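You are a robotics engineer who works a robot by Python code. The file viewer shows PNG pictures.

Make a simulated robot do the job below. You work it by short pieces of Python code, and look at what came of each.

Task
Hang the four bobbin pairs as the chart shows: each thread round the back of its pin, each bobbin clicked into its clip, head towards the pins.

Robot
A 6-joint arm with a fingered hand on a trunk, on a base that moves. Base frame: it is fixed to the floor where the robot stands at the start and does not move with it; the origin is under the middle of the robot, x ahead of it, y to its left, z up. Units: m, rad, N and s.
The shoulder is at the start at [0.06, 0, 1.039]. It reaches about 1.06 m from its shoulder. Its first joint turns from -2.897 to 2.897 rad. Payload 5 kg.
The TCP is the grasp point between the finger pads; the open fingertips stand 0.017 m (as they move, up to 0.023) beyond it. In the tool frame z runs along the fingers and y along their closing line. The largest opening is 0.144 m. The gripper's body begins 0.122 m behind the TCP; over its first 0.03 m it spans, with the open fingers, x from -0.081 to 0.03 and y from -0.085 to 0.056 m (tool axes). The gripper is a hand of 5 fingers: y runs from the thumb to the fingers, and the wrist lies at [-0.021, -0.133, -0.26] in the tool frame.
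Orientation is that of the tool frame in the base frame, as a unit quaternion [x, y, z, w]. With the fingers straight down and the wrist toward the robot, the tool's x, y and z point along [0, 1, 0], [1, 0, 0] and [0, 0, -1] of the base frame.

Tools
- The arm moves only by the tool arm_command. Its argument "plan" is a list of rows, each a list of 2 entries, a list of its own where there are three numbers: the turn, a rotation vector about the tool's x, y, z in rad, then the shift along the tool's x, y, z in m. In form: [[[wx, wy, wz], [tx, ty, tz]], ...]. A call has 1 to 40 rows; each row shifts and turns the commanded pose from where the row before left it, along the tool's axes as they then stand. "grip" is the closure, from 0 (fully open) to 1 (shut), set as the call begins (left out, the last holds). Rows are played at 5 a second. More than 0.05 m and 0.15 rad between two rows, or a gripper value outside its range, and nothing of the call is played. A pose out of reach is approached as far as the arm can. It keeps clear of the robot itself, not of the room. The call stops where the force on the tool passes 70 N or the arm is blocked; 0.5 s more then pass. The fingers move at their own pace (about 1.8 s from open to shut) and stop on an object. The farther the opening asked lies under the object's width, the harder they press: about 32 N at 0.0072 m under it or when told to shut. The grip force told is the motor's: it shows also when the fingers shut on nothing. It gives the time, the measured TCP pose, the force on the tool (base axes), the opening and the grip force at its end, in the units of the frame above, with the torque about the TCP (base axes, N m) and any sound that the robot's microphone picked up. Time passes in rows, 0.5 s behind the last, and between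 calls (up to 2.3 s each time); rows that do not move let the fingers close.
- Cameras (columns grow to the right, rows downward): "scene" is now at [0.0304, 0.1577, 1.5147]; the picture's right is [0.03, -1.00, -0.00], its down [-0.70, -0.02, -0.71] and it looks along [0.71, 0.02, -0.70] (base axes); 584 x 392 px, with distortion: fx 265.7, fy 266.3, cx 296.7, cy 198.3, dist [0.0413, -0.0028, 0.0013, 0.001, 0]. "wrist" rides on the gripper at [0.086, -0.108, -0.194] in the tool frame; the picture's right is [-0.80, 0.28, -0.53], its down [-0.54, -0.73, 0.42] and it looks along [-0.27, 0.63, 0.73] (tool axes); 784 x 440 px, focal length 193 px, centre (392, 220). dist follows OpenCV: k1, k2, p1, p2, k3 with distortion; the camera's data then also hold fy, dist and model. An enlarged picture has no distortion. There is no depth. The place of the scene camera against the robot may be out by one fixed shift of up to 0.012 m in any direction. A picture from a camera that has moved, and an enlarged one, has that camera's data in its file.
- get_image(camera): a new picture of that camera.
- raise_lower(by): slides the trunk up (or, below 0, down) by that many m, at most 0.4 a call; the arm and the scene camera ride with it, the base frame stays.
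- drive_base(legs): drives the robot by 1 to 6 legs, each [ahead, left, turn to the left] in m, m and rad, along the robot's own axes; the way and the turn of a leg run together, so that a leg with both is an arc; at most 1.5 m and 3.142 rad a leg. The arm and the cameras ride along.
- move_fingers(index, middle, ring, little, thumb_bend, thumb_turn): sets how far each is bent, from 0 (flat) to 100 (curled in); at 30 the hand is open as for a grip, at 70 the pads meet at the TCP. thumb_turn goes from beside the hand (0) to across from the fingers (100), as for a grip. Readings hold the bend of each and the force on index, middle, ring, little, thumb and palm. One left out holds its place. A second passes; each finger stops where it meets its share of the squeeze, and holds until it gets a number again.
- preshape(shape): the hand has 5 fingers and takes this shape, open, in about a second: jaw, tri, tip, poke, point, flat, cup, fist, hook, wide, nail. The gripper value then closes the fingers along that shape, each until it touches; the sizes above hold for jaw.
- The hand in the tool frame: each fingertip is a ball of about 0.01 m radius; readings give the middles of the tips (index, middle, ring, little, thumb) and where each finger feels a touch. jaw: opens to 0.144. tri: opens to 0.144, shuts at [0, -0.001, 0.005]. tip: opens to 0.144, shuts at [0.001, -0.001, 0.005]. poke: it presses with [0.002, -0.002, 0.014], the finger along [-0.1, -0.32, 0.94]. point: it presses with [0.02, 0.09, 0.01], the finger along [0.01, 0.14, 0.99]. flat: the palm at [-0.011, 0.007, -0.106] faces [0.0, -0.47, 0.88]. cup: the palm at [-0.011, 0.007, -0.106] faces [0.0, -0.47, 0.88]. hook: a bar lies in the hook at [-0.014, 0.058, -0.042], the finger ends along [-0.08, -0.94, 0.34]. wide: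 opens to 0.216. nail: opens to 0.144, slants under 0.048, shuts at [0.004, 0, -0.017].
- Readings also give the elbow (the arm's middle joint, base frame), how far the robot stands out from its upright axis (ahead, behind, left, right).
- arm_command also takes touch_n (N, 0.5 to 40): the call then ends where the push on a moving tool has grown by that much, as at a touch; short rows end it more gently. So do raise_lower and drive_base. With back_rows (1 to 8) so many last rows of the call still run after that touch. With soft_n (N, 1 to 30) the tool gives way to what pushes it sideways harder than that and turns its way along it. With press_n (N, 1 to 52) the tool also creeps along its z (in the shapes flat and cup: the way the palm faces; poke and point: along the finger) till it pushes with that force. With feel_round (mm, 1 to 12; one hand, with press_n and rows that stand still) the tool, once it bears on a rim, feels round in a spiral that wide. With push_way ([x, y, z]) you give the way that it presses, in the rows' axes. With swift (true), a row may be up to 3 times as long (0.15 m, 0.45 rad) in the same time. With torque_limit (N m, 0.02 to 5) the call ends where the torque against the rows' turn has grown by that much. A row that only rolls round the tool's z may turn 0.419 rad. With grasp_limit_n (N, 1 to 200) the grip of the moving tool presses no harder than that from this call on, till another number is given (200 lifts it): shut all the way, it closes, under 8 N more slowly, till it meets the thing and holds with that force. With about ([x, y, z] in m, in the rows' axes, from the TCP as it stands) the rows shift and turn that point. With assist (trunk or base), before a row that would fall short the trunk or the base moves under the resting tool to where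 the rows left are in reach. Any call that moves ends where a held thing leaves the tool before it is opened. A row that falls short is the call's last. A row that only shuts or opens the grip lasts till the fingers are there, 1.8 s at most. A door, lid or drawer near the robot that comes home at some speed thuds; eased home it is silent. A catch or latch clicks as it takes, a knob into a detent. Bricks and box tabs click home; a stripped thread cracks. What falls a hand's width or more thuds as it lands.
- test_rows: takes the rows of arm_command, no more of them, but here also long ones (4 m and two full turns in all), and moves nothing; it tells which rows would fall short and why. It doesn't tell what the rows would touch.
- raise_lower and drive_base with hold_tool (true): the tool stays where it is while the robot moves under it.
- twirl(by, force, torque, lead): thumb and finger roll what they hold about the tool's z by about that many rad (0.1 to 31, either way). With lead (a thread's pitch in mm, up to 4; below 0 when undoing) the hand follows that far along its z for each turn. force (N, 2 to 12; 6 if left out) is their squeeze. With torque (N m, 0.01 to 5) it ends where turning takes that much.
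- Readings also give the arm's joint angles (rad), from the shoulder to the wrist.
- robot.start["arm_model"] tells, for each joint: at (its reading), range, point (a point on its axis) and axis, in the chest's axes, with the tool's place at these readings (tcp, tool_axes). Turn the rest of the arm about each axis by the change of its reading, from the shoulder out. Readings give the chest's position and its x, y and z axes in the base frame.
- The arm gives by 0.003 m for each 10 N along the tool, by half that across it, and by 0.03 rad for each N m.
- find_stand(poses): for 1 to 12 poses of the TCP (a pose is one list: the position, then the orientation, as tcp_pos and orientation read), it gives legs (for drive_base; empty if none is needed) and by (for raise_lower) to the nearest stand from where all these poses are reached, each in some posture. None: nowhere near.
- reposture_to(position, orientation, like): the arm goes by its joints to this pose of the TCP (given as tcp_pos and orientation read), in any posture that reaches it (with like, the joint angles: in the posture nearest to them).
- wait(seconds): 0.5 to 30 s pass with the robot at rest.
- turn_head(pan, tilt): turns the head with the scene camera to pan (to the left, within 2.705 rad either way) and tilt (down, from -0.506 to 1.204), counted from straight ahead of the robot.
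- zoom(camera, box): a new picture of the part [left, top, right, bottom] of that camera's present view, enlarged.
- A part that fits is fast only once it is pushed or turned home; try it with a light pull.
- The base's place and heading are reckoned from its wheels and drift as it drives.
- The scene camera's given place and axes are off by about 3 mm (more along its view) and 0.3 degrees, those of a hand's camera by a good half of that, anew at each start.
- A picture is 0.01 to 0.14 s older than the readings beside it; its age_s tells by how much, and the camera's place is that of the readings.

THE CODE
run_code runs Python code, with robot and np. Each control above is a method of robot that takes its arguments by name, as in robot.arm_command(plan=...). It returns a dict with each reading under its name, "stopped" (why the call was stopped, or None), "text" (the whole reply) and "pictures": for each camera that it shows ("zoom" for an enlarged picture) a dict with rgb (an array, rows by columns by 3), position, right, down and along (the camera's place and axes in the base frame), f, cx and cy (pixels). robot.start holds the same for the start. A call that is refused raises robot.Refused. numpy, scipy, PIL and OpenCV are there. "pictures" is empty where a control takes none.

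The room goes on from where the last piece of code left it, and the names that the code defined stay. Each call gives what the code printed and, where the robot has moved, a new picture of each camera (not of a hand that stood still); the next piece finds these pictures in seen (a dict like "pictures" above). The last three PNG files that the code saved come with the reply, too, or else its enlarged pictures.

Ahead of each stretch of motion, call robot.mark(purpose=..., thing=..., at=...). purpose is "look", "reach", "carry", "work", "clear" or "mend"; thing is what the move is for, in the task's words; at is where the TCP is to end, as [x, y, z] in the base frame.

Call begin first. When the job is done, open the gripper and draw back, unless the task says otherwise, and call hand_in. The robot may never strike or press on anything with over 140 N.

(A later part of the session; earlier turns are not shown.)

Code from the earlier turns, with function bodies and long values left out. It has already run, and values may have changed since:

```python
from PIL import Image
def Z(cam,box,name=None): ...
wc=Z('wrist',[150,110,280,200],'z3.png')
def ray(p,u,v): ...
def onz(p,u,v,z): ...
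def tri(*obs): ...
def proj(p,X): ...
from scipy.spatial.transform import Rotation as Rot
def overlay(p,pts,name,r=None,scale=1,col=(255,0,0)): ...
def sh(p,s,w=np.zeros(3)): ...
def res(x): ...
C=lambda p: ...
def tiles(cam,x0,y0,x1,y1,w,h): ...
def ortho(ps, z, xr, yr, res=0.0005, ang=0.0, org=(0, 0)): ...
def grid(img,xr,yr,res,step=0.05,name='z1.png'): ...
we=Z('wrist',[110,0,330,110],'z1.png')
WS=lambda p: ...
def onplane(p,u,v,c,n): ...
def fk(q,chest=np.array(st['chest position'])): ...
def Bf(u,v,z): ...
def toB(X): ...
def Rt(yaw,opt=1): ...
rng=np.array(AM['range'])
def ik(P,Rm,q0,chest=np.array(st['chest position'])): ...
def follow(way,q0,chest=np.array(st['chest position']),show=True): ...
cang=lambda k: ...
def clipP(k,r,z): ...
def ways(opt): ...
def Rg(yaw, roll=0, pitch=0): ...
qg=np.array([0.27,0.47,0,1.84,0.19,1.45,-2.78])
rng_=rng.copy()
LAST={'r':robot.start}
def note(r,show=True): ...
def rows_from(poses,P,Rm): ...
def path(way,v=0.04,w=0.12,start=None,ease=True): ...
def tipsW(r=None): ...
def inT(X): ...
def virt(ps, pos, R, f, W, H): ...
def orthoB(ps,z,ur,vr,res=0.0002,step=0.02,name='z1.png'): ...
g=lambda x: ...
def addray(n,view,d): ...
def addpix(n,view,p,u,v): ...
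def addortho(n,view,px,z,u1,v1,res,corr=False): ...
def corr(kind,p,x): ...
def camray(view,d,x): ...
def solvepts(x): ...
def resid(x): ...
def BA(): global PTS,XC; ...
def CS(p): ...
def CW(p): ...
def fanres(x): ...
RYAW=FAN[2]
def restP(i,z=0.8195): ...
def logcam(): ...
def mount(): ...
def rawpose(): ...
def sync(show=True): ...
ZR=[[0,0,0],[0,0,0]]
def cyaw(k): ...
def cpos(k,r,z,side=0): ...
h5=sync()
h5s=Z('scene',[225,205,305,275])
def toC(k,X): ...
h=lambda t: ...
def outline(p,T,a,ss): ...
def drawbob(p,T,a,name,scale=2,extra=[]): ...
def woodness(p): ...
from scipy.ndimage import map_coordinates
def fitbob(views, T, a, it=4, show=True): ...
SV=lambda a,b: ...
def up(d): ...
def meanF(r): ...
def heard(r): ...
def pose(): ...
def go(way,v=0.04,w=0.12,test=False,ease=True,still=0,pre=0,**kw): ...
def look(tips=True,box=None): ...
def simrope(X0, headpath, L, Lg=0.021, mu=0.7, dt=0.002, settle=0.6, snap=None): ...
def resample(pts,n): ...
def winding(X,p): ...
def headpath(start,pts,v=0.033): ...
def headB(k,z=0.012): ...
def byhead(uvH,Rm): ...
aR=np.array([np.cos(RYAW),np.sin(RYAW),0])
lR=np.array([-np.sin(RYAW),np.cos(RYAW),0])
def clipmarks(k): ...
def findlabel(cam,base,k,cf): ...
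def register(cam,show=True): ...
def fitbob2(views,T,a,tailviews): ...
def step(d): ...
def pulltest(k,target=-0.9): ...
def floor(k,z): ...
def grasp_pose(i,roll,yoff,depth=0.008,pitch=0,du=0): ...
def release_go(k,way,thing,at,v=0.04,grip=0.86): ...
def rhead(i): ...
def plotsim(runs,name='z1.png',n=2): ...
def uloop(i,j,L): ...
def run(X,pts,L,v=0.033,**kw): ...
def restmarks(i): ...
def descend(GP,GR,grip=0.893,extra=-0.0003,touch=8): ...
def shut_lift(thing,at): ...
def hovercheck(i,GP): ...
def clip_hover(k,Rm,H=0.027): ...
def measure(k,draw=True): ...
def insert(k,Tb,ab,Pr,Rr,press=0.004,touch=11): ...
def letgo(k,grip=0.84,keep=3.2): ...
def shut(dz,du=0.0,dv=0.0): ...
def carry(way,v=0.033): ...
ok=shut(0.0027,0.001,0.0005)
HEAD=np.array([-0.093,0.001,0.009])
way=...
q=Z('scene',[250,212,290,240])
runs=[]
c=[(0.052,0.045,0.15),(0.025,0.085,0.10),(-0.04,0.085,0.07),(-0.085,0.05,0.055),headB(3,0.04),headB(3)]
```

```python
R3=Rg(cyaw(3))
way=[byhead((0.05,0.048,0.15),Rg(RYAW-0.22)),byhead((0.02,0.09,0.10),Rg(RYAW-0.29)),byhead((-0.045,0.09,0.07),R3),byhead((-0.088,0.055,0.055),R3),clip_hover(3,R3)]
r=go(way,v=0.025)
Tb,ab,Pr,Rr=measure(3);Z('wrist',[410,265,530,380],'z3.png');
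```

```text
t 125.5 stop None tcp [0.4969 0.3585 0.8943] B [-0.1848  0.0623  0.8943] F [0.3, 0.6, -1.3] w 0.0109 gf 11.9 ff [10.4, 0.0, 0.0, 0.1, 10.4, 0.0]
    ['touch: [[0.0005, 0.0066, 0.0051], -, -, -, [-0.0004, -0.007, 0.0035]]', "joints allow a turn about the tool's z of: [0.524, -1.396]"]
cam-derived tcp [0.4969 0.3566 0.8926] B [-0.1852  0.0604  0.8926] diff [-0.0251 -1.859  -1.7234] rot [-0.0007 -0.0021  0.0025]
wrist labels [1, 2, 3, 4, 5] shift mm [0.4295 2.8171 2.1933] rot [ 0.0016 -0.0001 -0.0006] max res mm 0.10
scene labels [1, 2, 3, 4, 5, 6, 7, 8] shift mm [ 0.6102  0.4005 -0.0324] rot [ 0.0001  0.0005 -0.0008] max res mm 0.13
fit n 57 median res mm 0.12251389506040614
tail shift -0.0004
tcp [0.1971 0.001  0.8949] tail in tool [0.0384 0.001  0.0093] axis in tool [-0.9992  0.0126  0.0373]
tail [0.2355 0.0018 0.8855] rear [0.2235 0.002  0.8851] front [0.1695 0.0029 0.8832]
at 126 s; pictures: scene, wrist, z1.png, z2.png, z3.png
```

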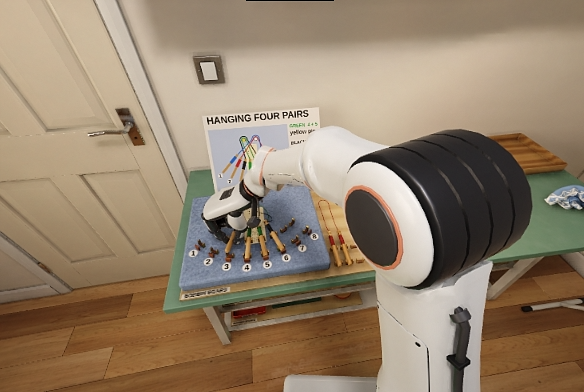

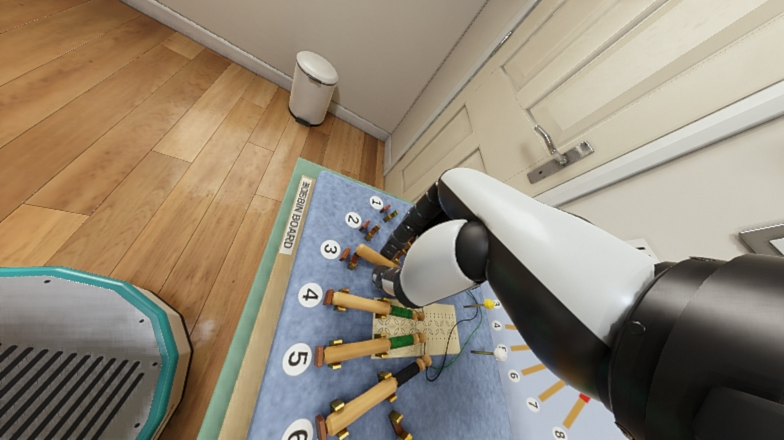

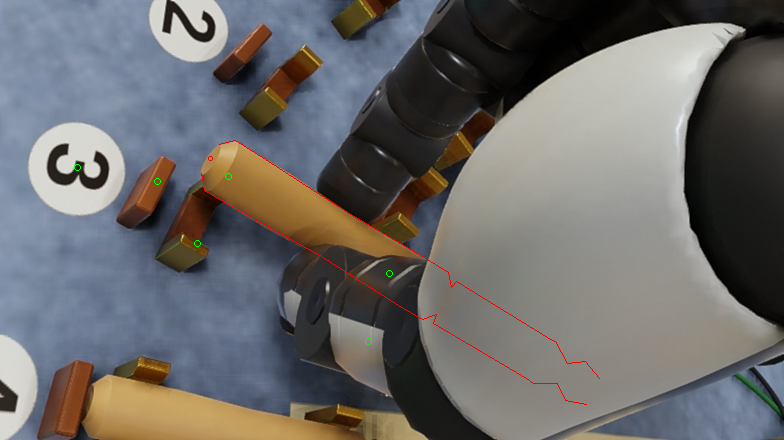

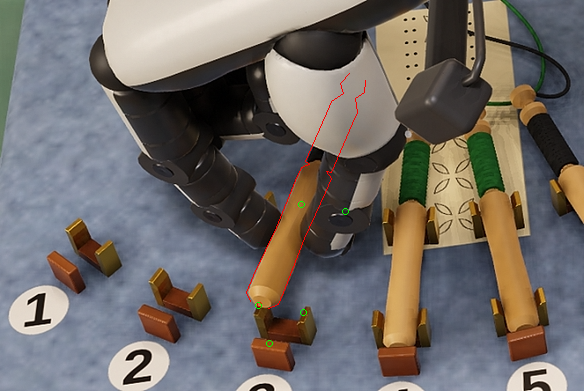

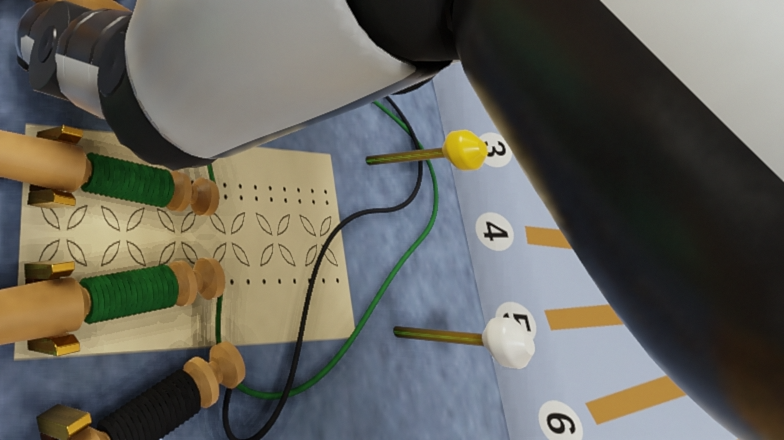

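```python
r=insert(3,Tb,ab,Pr,Rr,press=0.003)
ok=False
if heard(r)==['heard: snap']: ok=letgo(3)
print(ok)
```

```text
correction mm [ -1.0114  -2.147  -24.1795] turn [-0.0053 -0.0348 -0.0165]
t 128.1 stop None tcp [0.496  0.3566 0.8698] B [-0.186   0.0606  0.8698] F [1.5, 2.0, 2.6] w 0.0109 gf 11.9 ff [11.9, 0.0, 0.0, 0.0, 9.4, 0.1]
    ['mean force: [1.77, 1.09, 2.43]', 'touch: [[0.0014, 0.0066, 0.005], -, -, -, [-0.0001, -0.0058, 0.0036]]', "joints allow a turn about the tool's z of: [0.524, -1.396]", 'heard: snap']
cam-derived tcp [0.4957 0.3565 0.8689] B [-0.1864  0.0605  0.8689] diff [-0.2967 -0.1359 -0.9259] rot [-0.0026 -0.0003  0.0032]
t 130.3 stop None tcp [0.4951 0.3545 0.8678] B [-0.1873  0.0587  0.8678] F [-0.3, 0.4, 0.3] w 0.0215 gf 0.1 ff [0.1, 0.0, 0.0, 0.1, 0.0, 0.0]
    ['mean force: [0.5, 0.48, 0.57]', "joints allow a turn about the tool's z of: [0.524, -1.396]"]
[0.0016, 0.0228, 0.0059] [-0.0005, -0.0224, 0.005]
True
at 130 s; pictures: scene, wrist, z2.png, z1.png
```

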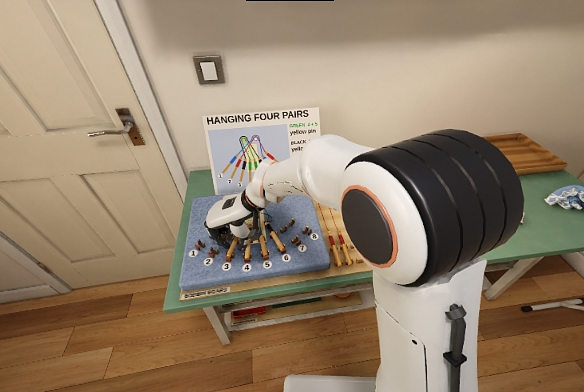

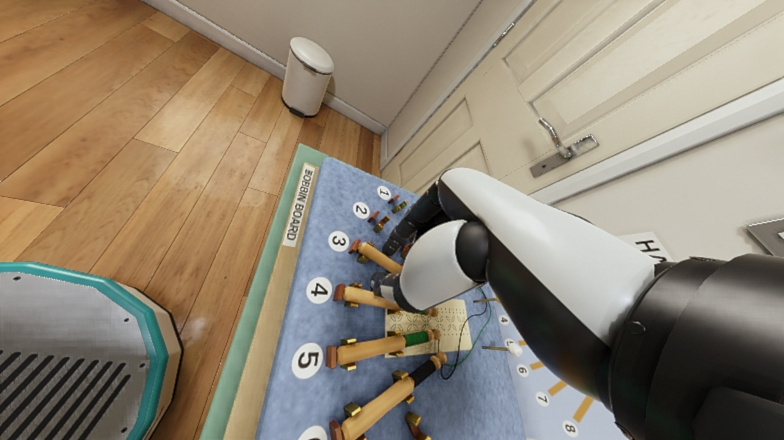

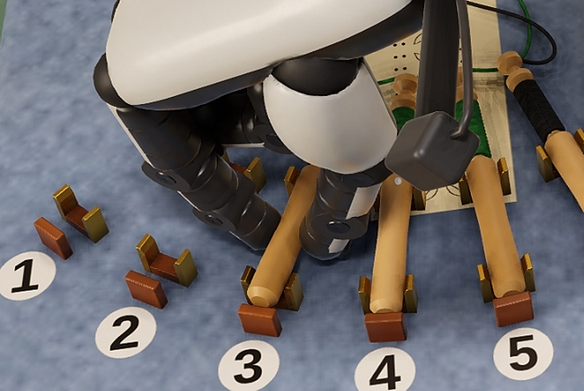

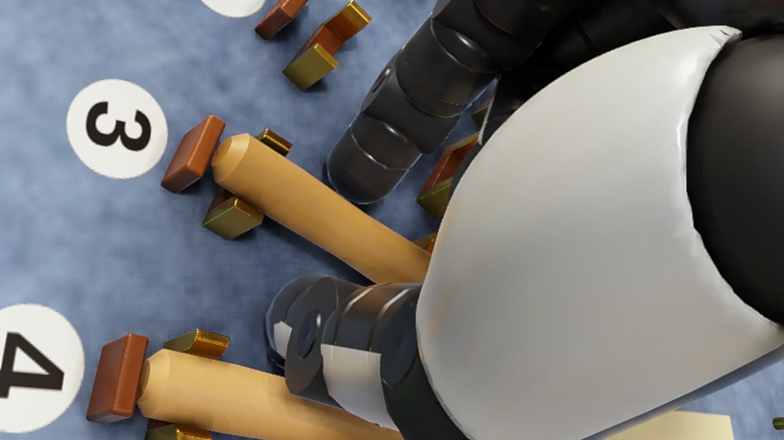

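```python
def seat(k,fw,fs,sw=(0.018,0.05),ssn=(0.018,0.055),name=None):
    y=cyaw(k);a=np.array([np.cos(y),np.sin(y),0]);M=cpos(k,0.195,0.86)
    bw=fw(robot.get_image(camera='wrist')['pictures']['wrist']);bs=fs(robot.get_image(camera='scene')['pictures']['scene'])
    u,v=proj(bw,M);qa=fw(Z('wrist',[int(u-60),int(v-36),int(u+60),int(v+36)]));u,v=proj(bs,M);qb=fs(Z('scene',[int(u-30),int(v-24),int(u+30),int(v+24)]))
    T,A=fitbob([(qa,SV(*sw),SV(*sw)),(qb,SV(*ssn),SV(*ssn))],cpos(k,0.2362,0.860),a)
    print(k,'rear',toC(k,T+A*0.012),'front',toC(k,T+A*0.066))
    if name:
        Image.fromarray(np.hstack([np.array(drawbob(qa,cpos(k,0.2365,0.860),a,None,1))[:391],np.array(drawbob(qb,cpos(k,0.2365,0.860),a,None,1))])).save(name)
fw=register('wrist');fs=register('scene')
seat(3,fw,fs,sw=(0.004,0.045),ssn=(0.004,0.04),name='z1.png');seat(4,fw,fs,sw=(0.018,0.03),name='z2.png');seat(6,fw,fs,name='z3.png');seat(5,fw,fs)
```

```text
wrist labels [1, 2, 3, 4, 5] shift mm [ 0.3705  3.1715 -0.7781] rot [ 0.0005  0.0004 -0.0005] max res mm 0.09
scene labels [1, 2, 3, 4, 5, 6, 7, 8] shift mm [ 0.6507  0.4821 -0.0487] rot [ 0.0001  0.0006 -0.0007] max res mm 0.13
fit n 78 median res mm 0.14079565307350192
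3 rear [0.2242 0.001  0.8617] front [0.1702 0.0001 0.86  ]
fit n 50 median res mm 0.24211593966248587
4 rear [ 0.2292 -0.0023  0.8734] front [0.1977 0.0057 0.8303]
fit n 70 median res mm 0.13986054848808804
6 rear [0.2242 0.0001 0.8604] front [0.1702 0.0001 0.8603]
fit n 70 median res mm 0.07611761305020853
5 rear [ 0.2242 -0.0001  0.8598] front [0.1702 0.0001 0.8603]
at 130 s; pictures: z1.png, z2.png, z3.png
```

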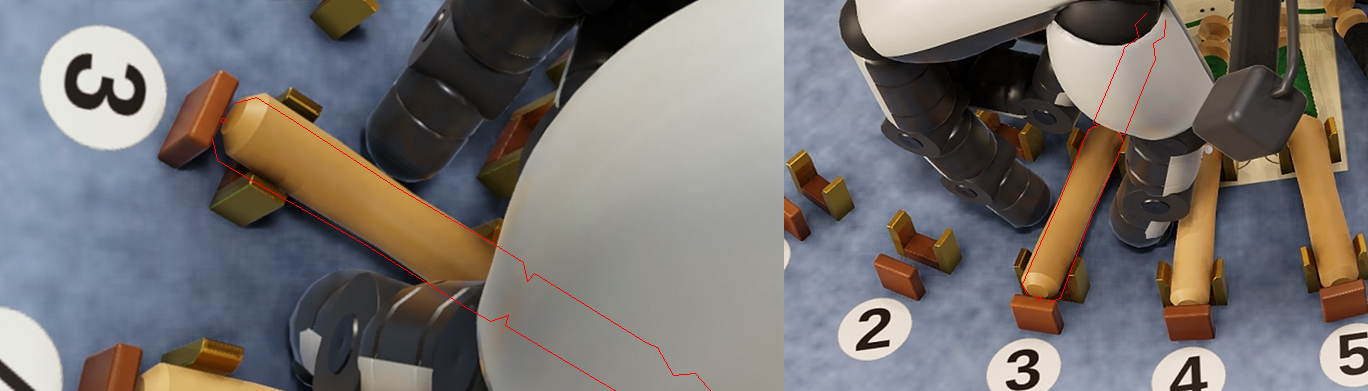

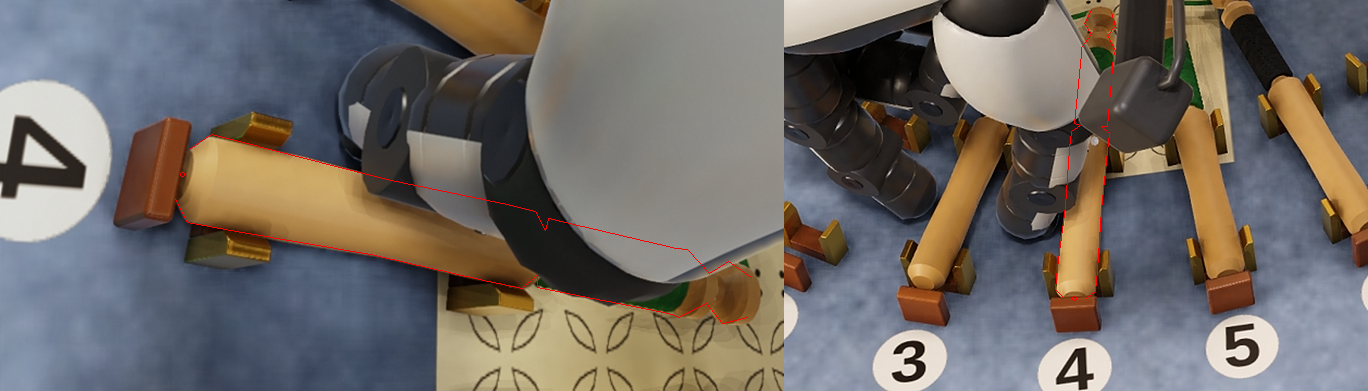

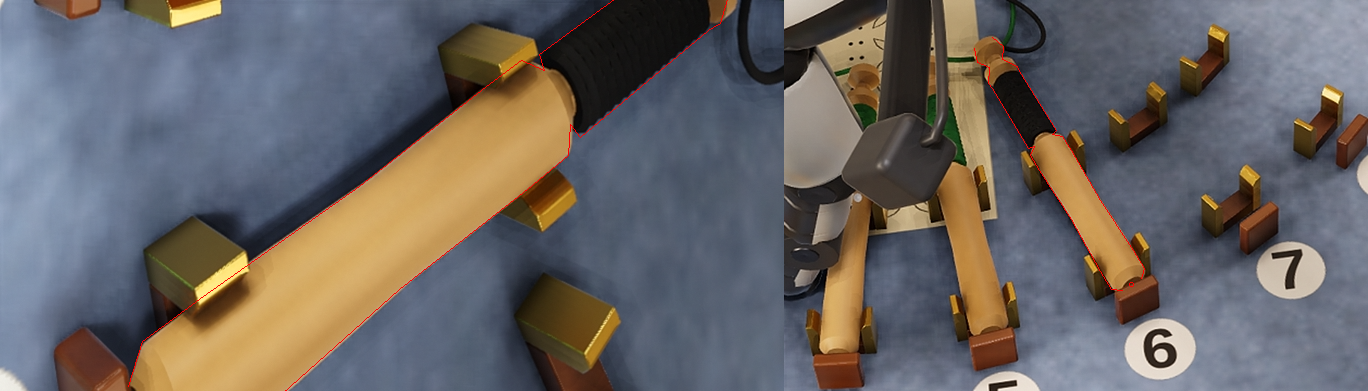

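```python
robot.mark(purpose='work',thing='black bobbin fully home in clip 3',at=pose()[0].tolist())
y=cyaw(3);a3=np.array([np.cos(y),np.sin(y),0]);l3=np.array([-np.sin(y),np.cos(y),0])
r=note(robot.arm_command(plan=[step(-a3*0.002+l3*0.0008+[0,0,0.003]),ZR,ZR,ZR,ZR,ZR],grip=1.0,grasp_limit_n=12));print(r['fingertips'][0],r['fingertips'][4])
Tb,ab,Pr,Rr=measure(3)
```

```text
t 132.0 stop None tcp [0.4925 0.3567 0.872 ] B [-0.1895  0.0613  0.872 ] F [0.0, 0.6, 0.6] w 0.006 gf 12.3 ff [12.2, 0.0, 0.0, 0.0, 11.3, 0.0]
    ['mean force: [-0.08, 1.07, 0.19]', 'touch: [[0.0023, 0.0081, 0.0068], -, -, -, [0.0004, -0.006, 0.0057]]', "joints allow a turn about the tool's z of: [0.524, -1.396]", 'heard: pop']
[0.0018, 0.0154, 0.0061] [0.0002, -0.0141, 0.0034]
cam-derived tcp [0.494  0.3556 0.8711] B [-0.1882  0.0599  0.8711] diff [ 1.4947 -1.1398 -0.8522] rot [-0.0004  0.0007  0.0006]
wrist labels [1, 2, 3, 4, 5] shift mm [-0.1194  2.2733  0.719 ] rot [ 0.0006  0.0004 -0.0004] max res mm 0.10
scene labels [1, 2, 3, 4, 5, 6, 7, 8] shift mm [ 0.6755  0.4943 -0.0722] rot [ 0.0002  0.0006 -0.0008] max res mm 0.13
fit n 57 median res mm 0.1729921302949171
tail shift 0.0025
tcp [ 0.2003 -0.0013  0.8719] tail in tool [0.0355 0.0011 0.0082] axis in tool [-0.9861  0.0553  0.1566]
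tail [0.2356 0.0005 0.8625] rear [0.2237 0.0009 0.8611] front [0.1701 0.003  0.8544]
at 132 s; pictures: scene, wrist, z1.png, z2.png
```

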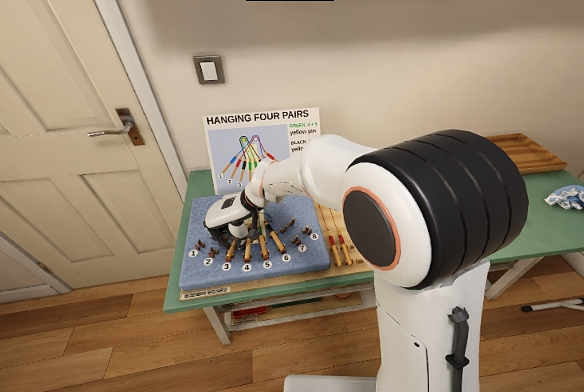

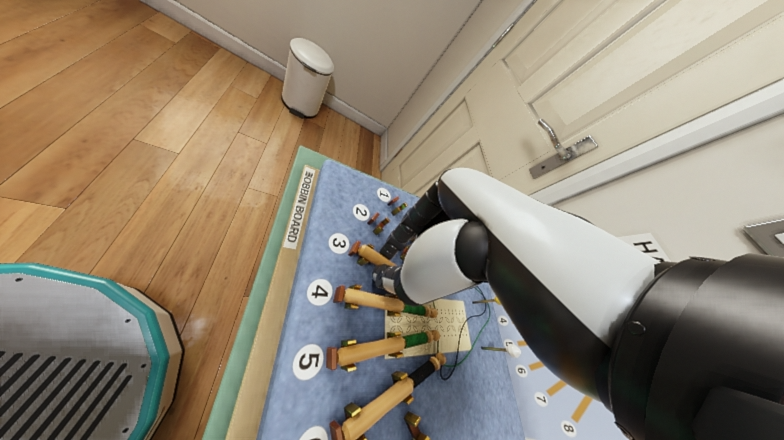

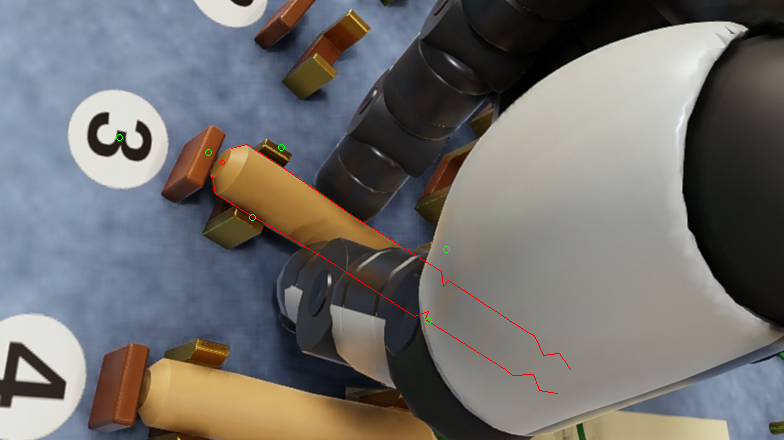

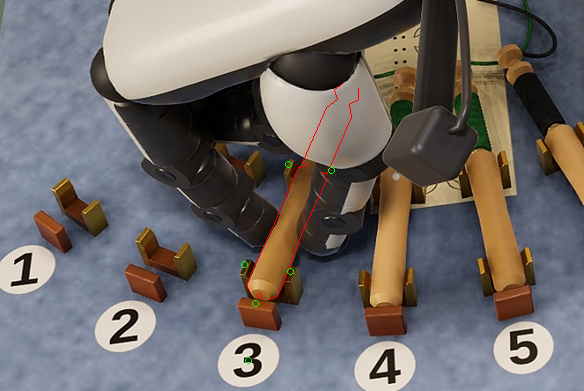

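```python
robot.mark(purpose='mend',thing='black bobbin into clip 3 again',at=pose()[0].tolist())
r=note(robot.arm_command(plan=[up(0.002),up(0.004),up(0.006),up(0.005)]))
def measure(k,draw=True,S=None):
    pw,ps_=look();fw=register('wrist');fs=register('scene');pw=fw(pw)
    raw=Z('wrist',[345,215,445,305]);c0=CW(raw);P,Rm=LAST['pose'][:2];dR=np.stack([pw[n] for n in('right','down','along')],1)@np.linalg.inv(np.stack([c0[n] for n in('right','down','along')],1))
    P=pw['position']+dR@(P-c0['position']);Rm=Rot.from_matrix(dR@Rm).as_matrix();y=cyaw(k);a=np.array([np.cos(y),np.sin(y),0]);T=P+Rm@HEAD-a*0.131
    u,v=proj(fs(robot.get_image(camera='scene')['pictures']['scene']),P);ps_=fs(Z('scene',[int(u-32),int(v-22),int(u+32),int(v+21)]))
    S=S or (SV(0.005,0.026)+(SV(0.052,0.07) if k<=6 else []),SV(0.005,0.026)+(SV(0.052,0.07) if k>=4 else []))
    Tb,ab=fitbob([(ps_,*S),(pw,SV(0.005,0.03)+SV(0.048,0.056),SV(0.005,0.028))],T,a)
    w=woodness(pw);ss=np.linspace(-0.007,0.007,141);q=np.array([proj(pw,Tb+ab*s_) for s_ in ss]);pr=map_coordinates(w,[q[:,1],q[:,0]],order=1);e=ss[np.gradient(pr).argmax()]
    d=Tb-pw['position'];d/=np.linalg.norm(d);c=abs(d@ab);e+=0.004*c/np.sqrt(1-c*c);print('tail shift',round(e,4))
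    if abs(e)<0.005: Tb=Tb+ab*e
    print('tcp',toC(k,P),'tail in tool',Rm.T@(Tb-P),'axis in tool',Rm.T@ab)
    print('tail',toC(k,Tb),'rear',toC(k,Tb+ab*0.012),'front',toC(k,Tb+ab*0.066))
    if draw: drawbob(pw,Tb,ab,'z1.png',1,clipmarks(k));drawbob(ps_,Tb,ab,'z2.png',2,clipmarks(k))
    return Tb,ab,P,Rm
HEAD=np.array([-0.096,0.001,0.011])
Tb,ab,Pr,Rr=measure(3)
```

```text
t 133.2 stop None tcp [0.492  0.3549 0.887 ] B [-0.1903  0.0596  0.887 ] F [-0.3, 0.4, -0.5] w 0.0059 gf 12.1 ff [11.8, 0.1, 0.0, 0.0, 11.8, 0.0]
    ['touch: [[0.001, 0.0078, 0.0071], -, -, -, [0.0, -0.006, 0.0051]]', "joints allow a turn about the tool's z of: [0.524, -1.396]"]
cam-derived tcp [0.4927 0.3547 0.8883] B [-0.1896  0.0593  0.8883] diff [ 0.7188 -0.175   1.2944] rot [-0.0003 -0.0017  0.0019]
wrist labels [1, 2, 3, 4, 5] shift mm [0.0419 2.7355 0.3717] rot [ 0.0007  0.0004 -0.0013] max res mm 0.12
scene labels [1, 2, 3, 4, 5, 6, 7, 8] shift mm [0.5681 0.4634 0.0225] rot [ 0.0001  0.0005 -0.0008] max res mm 0.12
fit n 61 median res mm 0.1095673247541623
tail shift -0.0006
tcp [ 0.2013 -0.0019  0.8887] tail in tool [0.0356 0.0001 0.0092] axis in tool [-0.9966  0.0455  0.0684]
tail [ 0.2365 -0.0011  0.8782] rear [ 0.2245 -0.0008  0.8778] front [0.1706 0.0007 0.8761]
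at 133 s; pictures: scene, wrist, z1.png, z2.png
```

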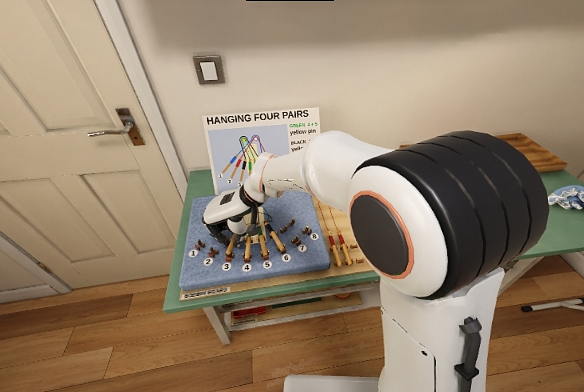

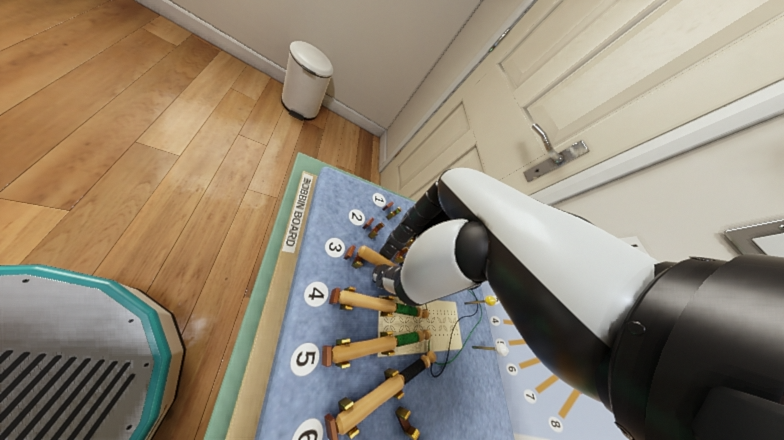

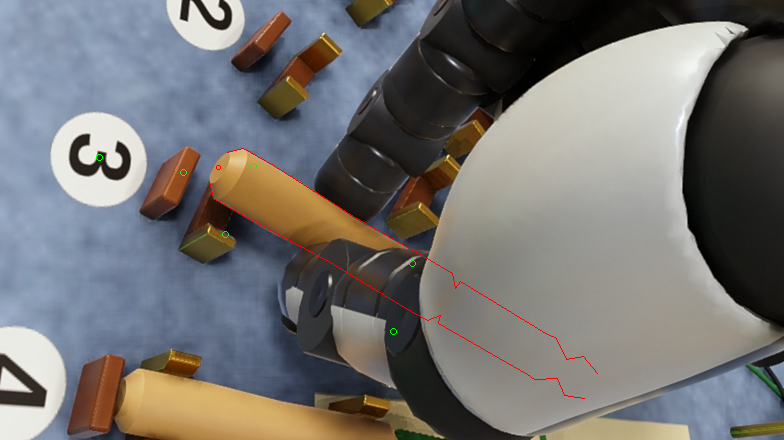

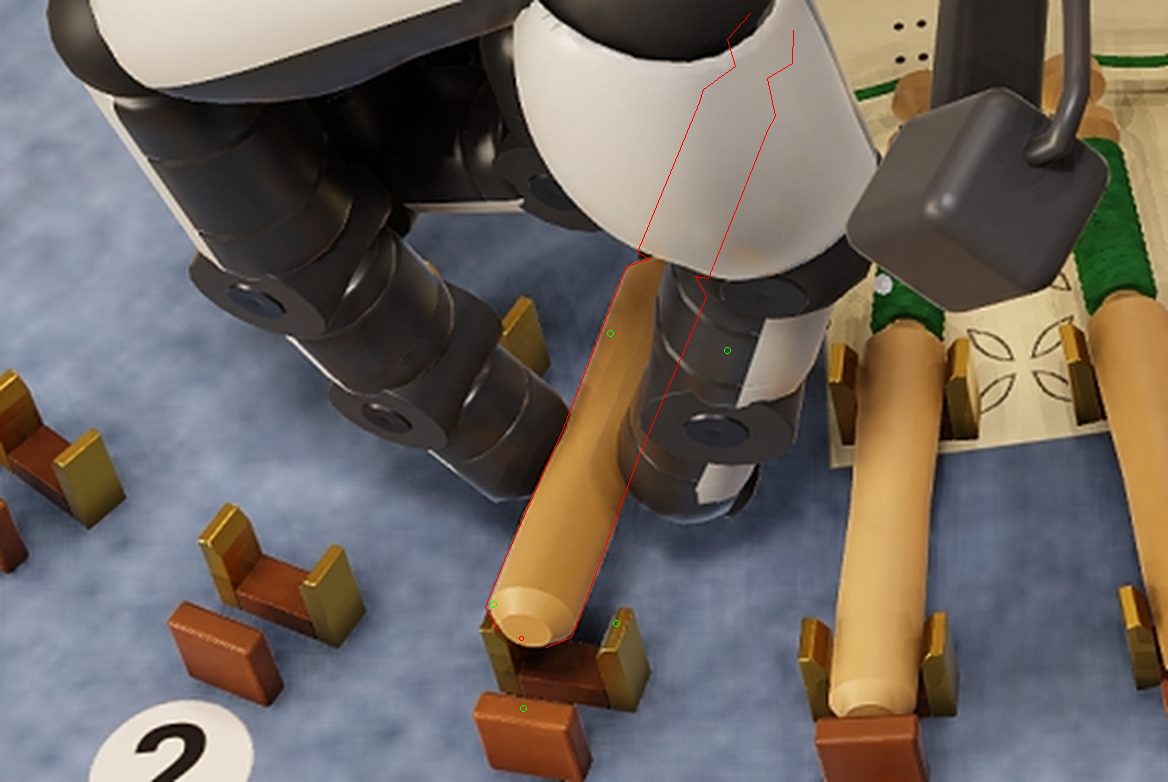

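```python
def firm(r,want=6.0):
    f=meanF(r)
    if f is not None and f[2]<want-0.7:
        d=min(0.003,(want+0.5-f[2])/1800);r2=note(robot.arm_command(plan=[up(-d/2)]*2+[ZR]*3))
        pw,ps_=look();Image.fromarray(pw['rgb']).save('z1.png');Image.fromarray(ps_['rgb']).save('z2.png')
        return heard(r)+heard(r2)
    return heard(r)
r=insert(3,Tb,ab,Pr,Rr,press=0.0042);print(firm(r))
```

```text
correction mm [  0.3832   0.2868 -17.0782] turn [-0.005  -0.0328 -0.0281]
t 135.6 stop None tcp [0.4946 0.3565 0.8694] B [-0.1874  0.0607  0.8694] F [0.0, 0.7, 2.8] w 0.0063 gf 12.0 ff [12.3, 0.0, 0.0, 0.0, 12.7, 0.1]
    ['mean force: [0.11, -0.3, 3.38]', 'touch: [[0.0017, 0.0069, 0.0052], -, -, -, [0.001, -0.0059, 0.0044]]', "joints allow a turn about the tool's z of: [0.349, -1.396]", 'heard: snap']
cam-derived tcp [0.4937 0.3569 0.8687] B [-0.1882  0.0613  0.8687] diff [-0.8606  0.4236 -0.6681] rot [-0.001  -0.0019 -0.0012]
t 136.7 stop None tcp [0.4946 0.3566 0.8691] B [-0.1874  0.0608  0.8691] F [-1.0, -0.8, 7.1] w 0.0064 gf 12.2 ff [12.4, 0.0, 0.0, 0.1, 13.7, 0.0]
    ['mean force: [-0.21, -0.93, 6.4]', 'touch: [[0.0022, 0.0073, 0.0061], -, -, -, [0.0011, -0.0063, 0.005]]', "joints allow a turn about the tool's z of: [0.349, -1.396]"]
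cam-derived tcp [0.4937 0.357  0.8684] B [-0.1882  0.0614  0.8684] diff [-0.8822  0.4073 -0.7087] rot [-0.0005 -0.0027 -0.0012]
['heard: snap']
at 137 s; pictures: scene, wrist, z1.png, z2.png
```

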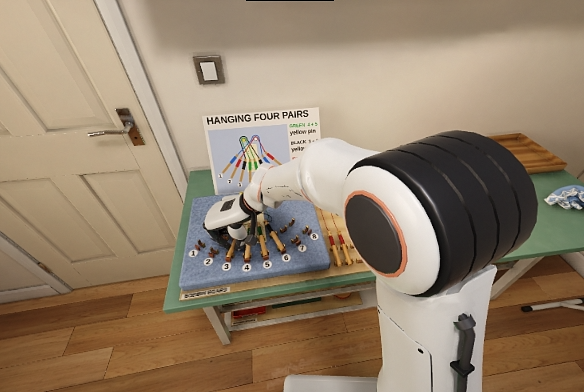

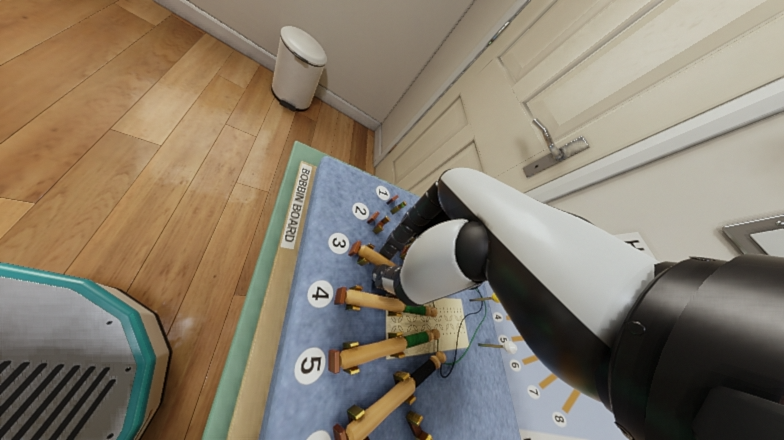

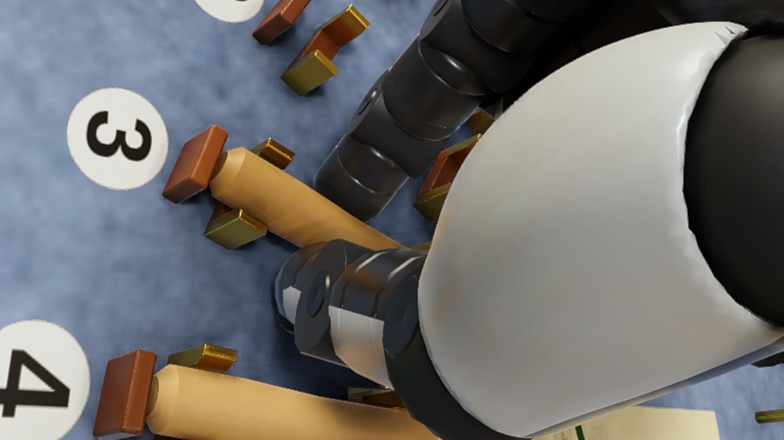

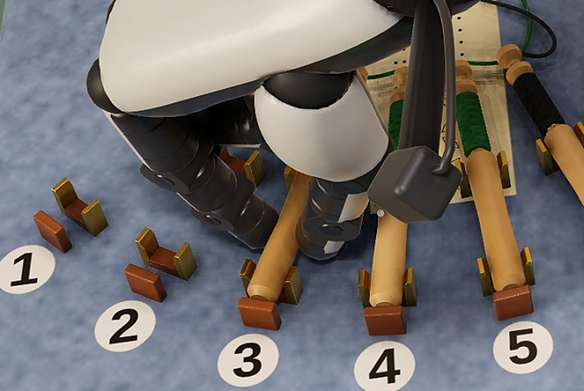

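```python
ok=letgo(3);print(ok)
fw=register('wrist');fs=register('scene');seat(3,fw,fs,sw=(0.018,0.045),ssn=(0.018,0.04),name='z1.png')
rng[6]=[-4,4]
for roll in(0,-0.05,-0.1,-0.15):
    print(roll,[(pitch,ik(cpos(8,0.197,0.87),Rg(cyaw(8),roll,pitch),qg)[0][[3,5,6]].round(2).tolist()) for pitch in(0,-0.15,-0.3,-0.45)])
for roll in(0.2,0.3,0.4,0.5):
    print('rest1',roll,[(pitch,ik(restP(1)+[0,0,0.008],Rg(RYAW,roll,pitch),qg)[0][[3,5,6]].round(2).tolist()) for pitch in(0,-0.15,-0.3)])
rng[:]=rng_
for p,pts in((CW(wc),[(70,217),(200,125),(340,17)]),(CW(we),[(300,435),(400,360),(505,282)])):
    print([toB(onz(p,u,v,0.8075)) for u,v in pts])
```

```text
t 137.2 stop None tcp [0.4946 0.3566 0.8693] B [-0.1874  0.0608  0.8693] F [-0.2, -0.1, 3.8] w 0.0064 gf 12.0 ff [12.4, 0.0, 0.0, 0.0, 13.0, 0.1]
    ['touch: [[0.0022, 0.0069, 0.006], -, -, -, [0.0012, -0.0051, 0.0043]]', "joints allow a turn about the tool's z of: [0.349, -1.396]"]
t 139.8 stop None tcp [0.4943 0.3566 0.8692] B [-0.1877  0.0609  0.8692] F [-0.9, 0.6, -0.8] w 0.0233 gf 0.1 ff [0.0, 0.0, 0.0, 0.0, 0.0, 0.1]
    ['mean force: [-0.07, 0.21, 0.64]', "joints allow a turn about the tool's z of: [0.349, -1.396]"]
[0.0009, 0.022, 0.0056] [0.0, -0.0226, 0.0041]
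True
wrist labels [1, 2, 3, 4, 5] shift mm [0.4606 1.7682 0.6342] rot [ 0.0007  0.0001 -0.0006] max res mm 0.09
scene labels [1, 2, 3, 4, 5, 6, 7, 8] shift mm [ 0.698   0.4772 -0.0544] rot [ 0.0001  0.0006 -0.0008] max res mm 0.12
fit n 50 median res mm 0.0973433747496499
3 rear [0.2242 0.0004 0.8601] front [0.1702 0.001  0.8583]
0 [(0, [1.28, 1.98, -3.12]), (-0.15, [1.14, 2.15, -3.08]), (-0.3, [0.98, 2.36, -3.1]), (-0.45, [0.78, 2.7, -3.25])]
-0.05 [(0, [1.32, 1.9, -3.08]), (-0.15, [1.18, 2.07, -3.03]), (-0.3, [1.03, 2.27, -3.03]), (-0.45, [0.84, 2.56, -3.12])]
-0.1 [(0, [1.37, 1.83, -3.03]), (-0.15, [1.23, 1.99, -2.97]), (-0.3, [1.07, 2.19, -2.96]), (-0.45, [0.89, 2.45, -3.02])]
-0.15 [(0, [1.41, 1.76, -2.99]), (-0.15, [1.27, 1.92, -2.92]), (-0.3, [1.12, 2.11, -2.9]), (-0.45, [0.95, 2.36, -2.94])]
rest1 0.2 [(0, [1.89, 1.54, -2.9]), (-0.15, [1.77, 1.67, -2.8]), (-0.3, [1.64, 1.82, -2.73])]
rest1 0.3 [(0, [1.86, 1.65, -3.0]), (-0.15, [1.74, 1.77, -2.9]), (-0.3, [1.61, 1.92, -2.83])]
rest1 0.4 [(0, [1.82, 1.76, -3.08]), (-0.15, [1.7, 1.88, -2.99]), (-0.3, [1.57, 2.02, -2.93])]
rest1 0.5 [(0, [1.79, 1.87, -3.17]), (-0.15, [1.66, 1.99, -3.09]), (-0.3, [1.53, 2.13, -3.04])]
[array([-0.2683, -0.2129,  0.8075]), array([-0.2093, -0.2139,  0.8075]), array([-0.1264, -0.2125,  0.8075])]
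[array([-0.1599, -0.214 ,  0.8075]), array([-0.067 , -0.2136,  0.8075]), array([ 0.0603, -0.2133,  0.8075])]
at 140 s; pictures: scene, wrist, z1.png
```

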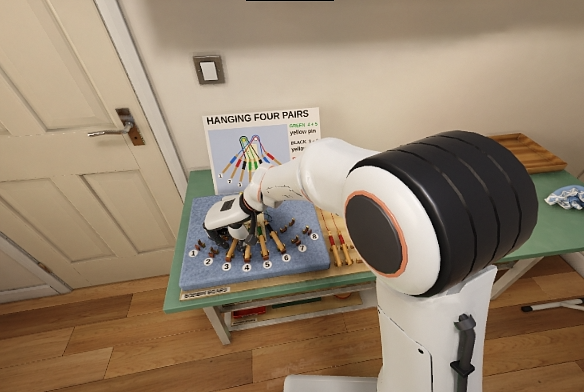

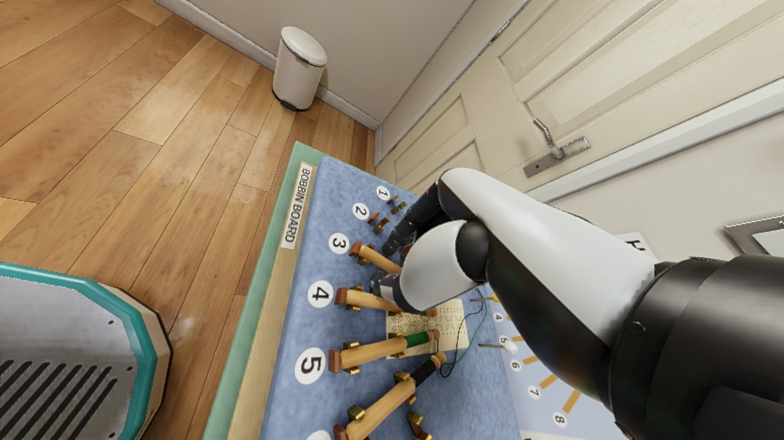

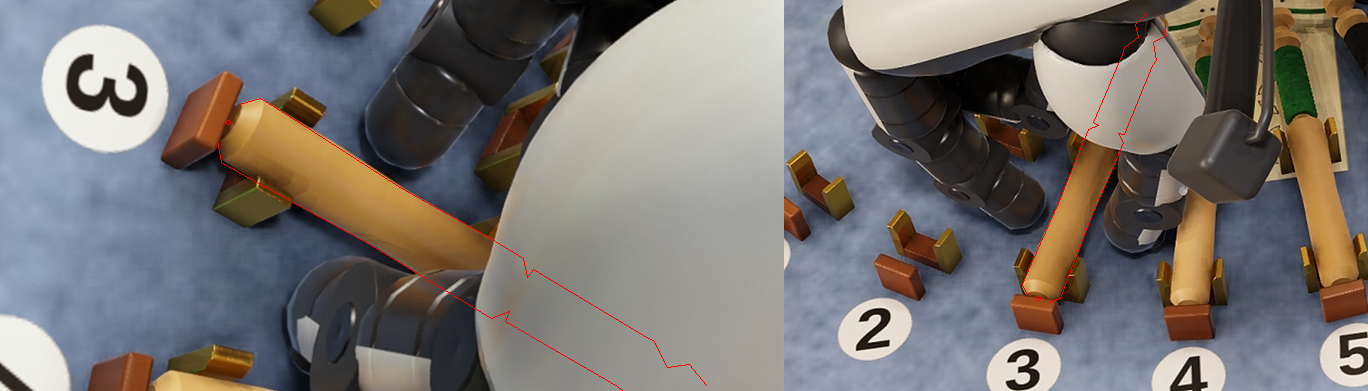

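```python
fa=CW(Z('wrist',[365,165,475,275]));Image.fromarray(fa['rgb']).resize((1568,880),Image.LANCZOS).save('z1.png')
Image.fromarray(h5s['rgb']).resize((1168,782),Image.LANCZOS).save('z2.png')
Image.fromarray(h5['rgb']).resize((1568,880),Image.LANCZOS).save('z3.png')
for n,a,b in[('DIP',(428,367),(740,211)),('PIP',(368,304),(880,14)),('thumb IP',(659,291),(640,608))]:
    X,e=tri((CS(h5s),*h(a)),(CW(h5),*h(b)));A=np.stack([h5['right'],h5['down'],h5['along']],1);t_,M_=mount();Rh=A@M_.T;Ph=h5['position']-Rh@t_
    print(n,Rh.T@(X-Ph),e)
# outer outline of the index in the scene view, cut with the finger's plane (tool x = 0.002)
for px in[(497,406),(470,400),(447,385),(412,384),(396,366),(385,345),(345,322),(327,303),(310,262),(290,200),(275,160),(266,120)]:
    X=onplane(CS(h5s),*h(px),Ph+Rh@[0.003,0,0],Rh[:,0]);print(px,(Rh.T@(X-Ph)).round(4))
```

```text
DIP [ 0.0095  0.0294 -0.0078] [0.0017, 0.0017]
PIP [ 0.0143  0.0404 -0.0416] [0.0024, 0.0024]
thumb IP [ 0.0106 -0.0301 -0.0209] [0.0009, 0.0009]
(497, 406) [0.003  0.0146 0.0201]
(470, 400) [0.003  0.0212 0.0151]
(447, 385) [0.003  0.0262 0.0069]
(412, 384) [0.003  0.0348 0.0034]
(396, 366) [ 0.003   0.0378 -0.0052]
(385, 345) [ 0.003   0.0394 -0.0144]
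(345, 322) [ 0.003   0.0477 -0.0265]
(327, 303) [ 0.003   0.0509 -0.0352]
(310, 262) [ 0.003   0.0526 -0.0516]
(290, 200) [ 0.003   0.0539 -0.0751]
(275, 160) [ 0.003   0.0551 -0.0898]
(266, 120) [ 0.003   0.055  -0.1037]
at 140 s; pictures: z1.png, z2.png, z3.png
```

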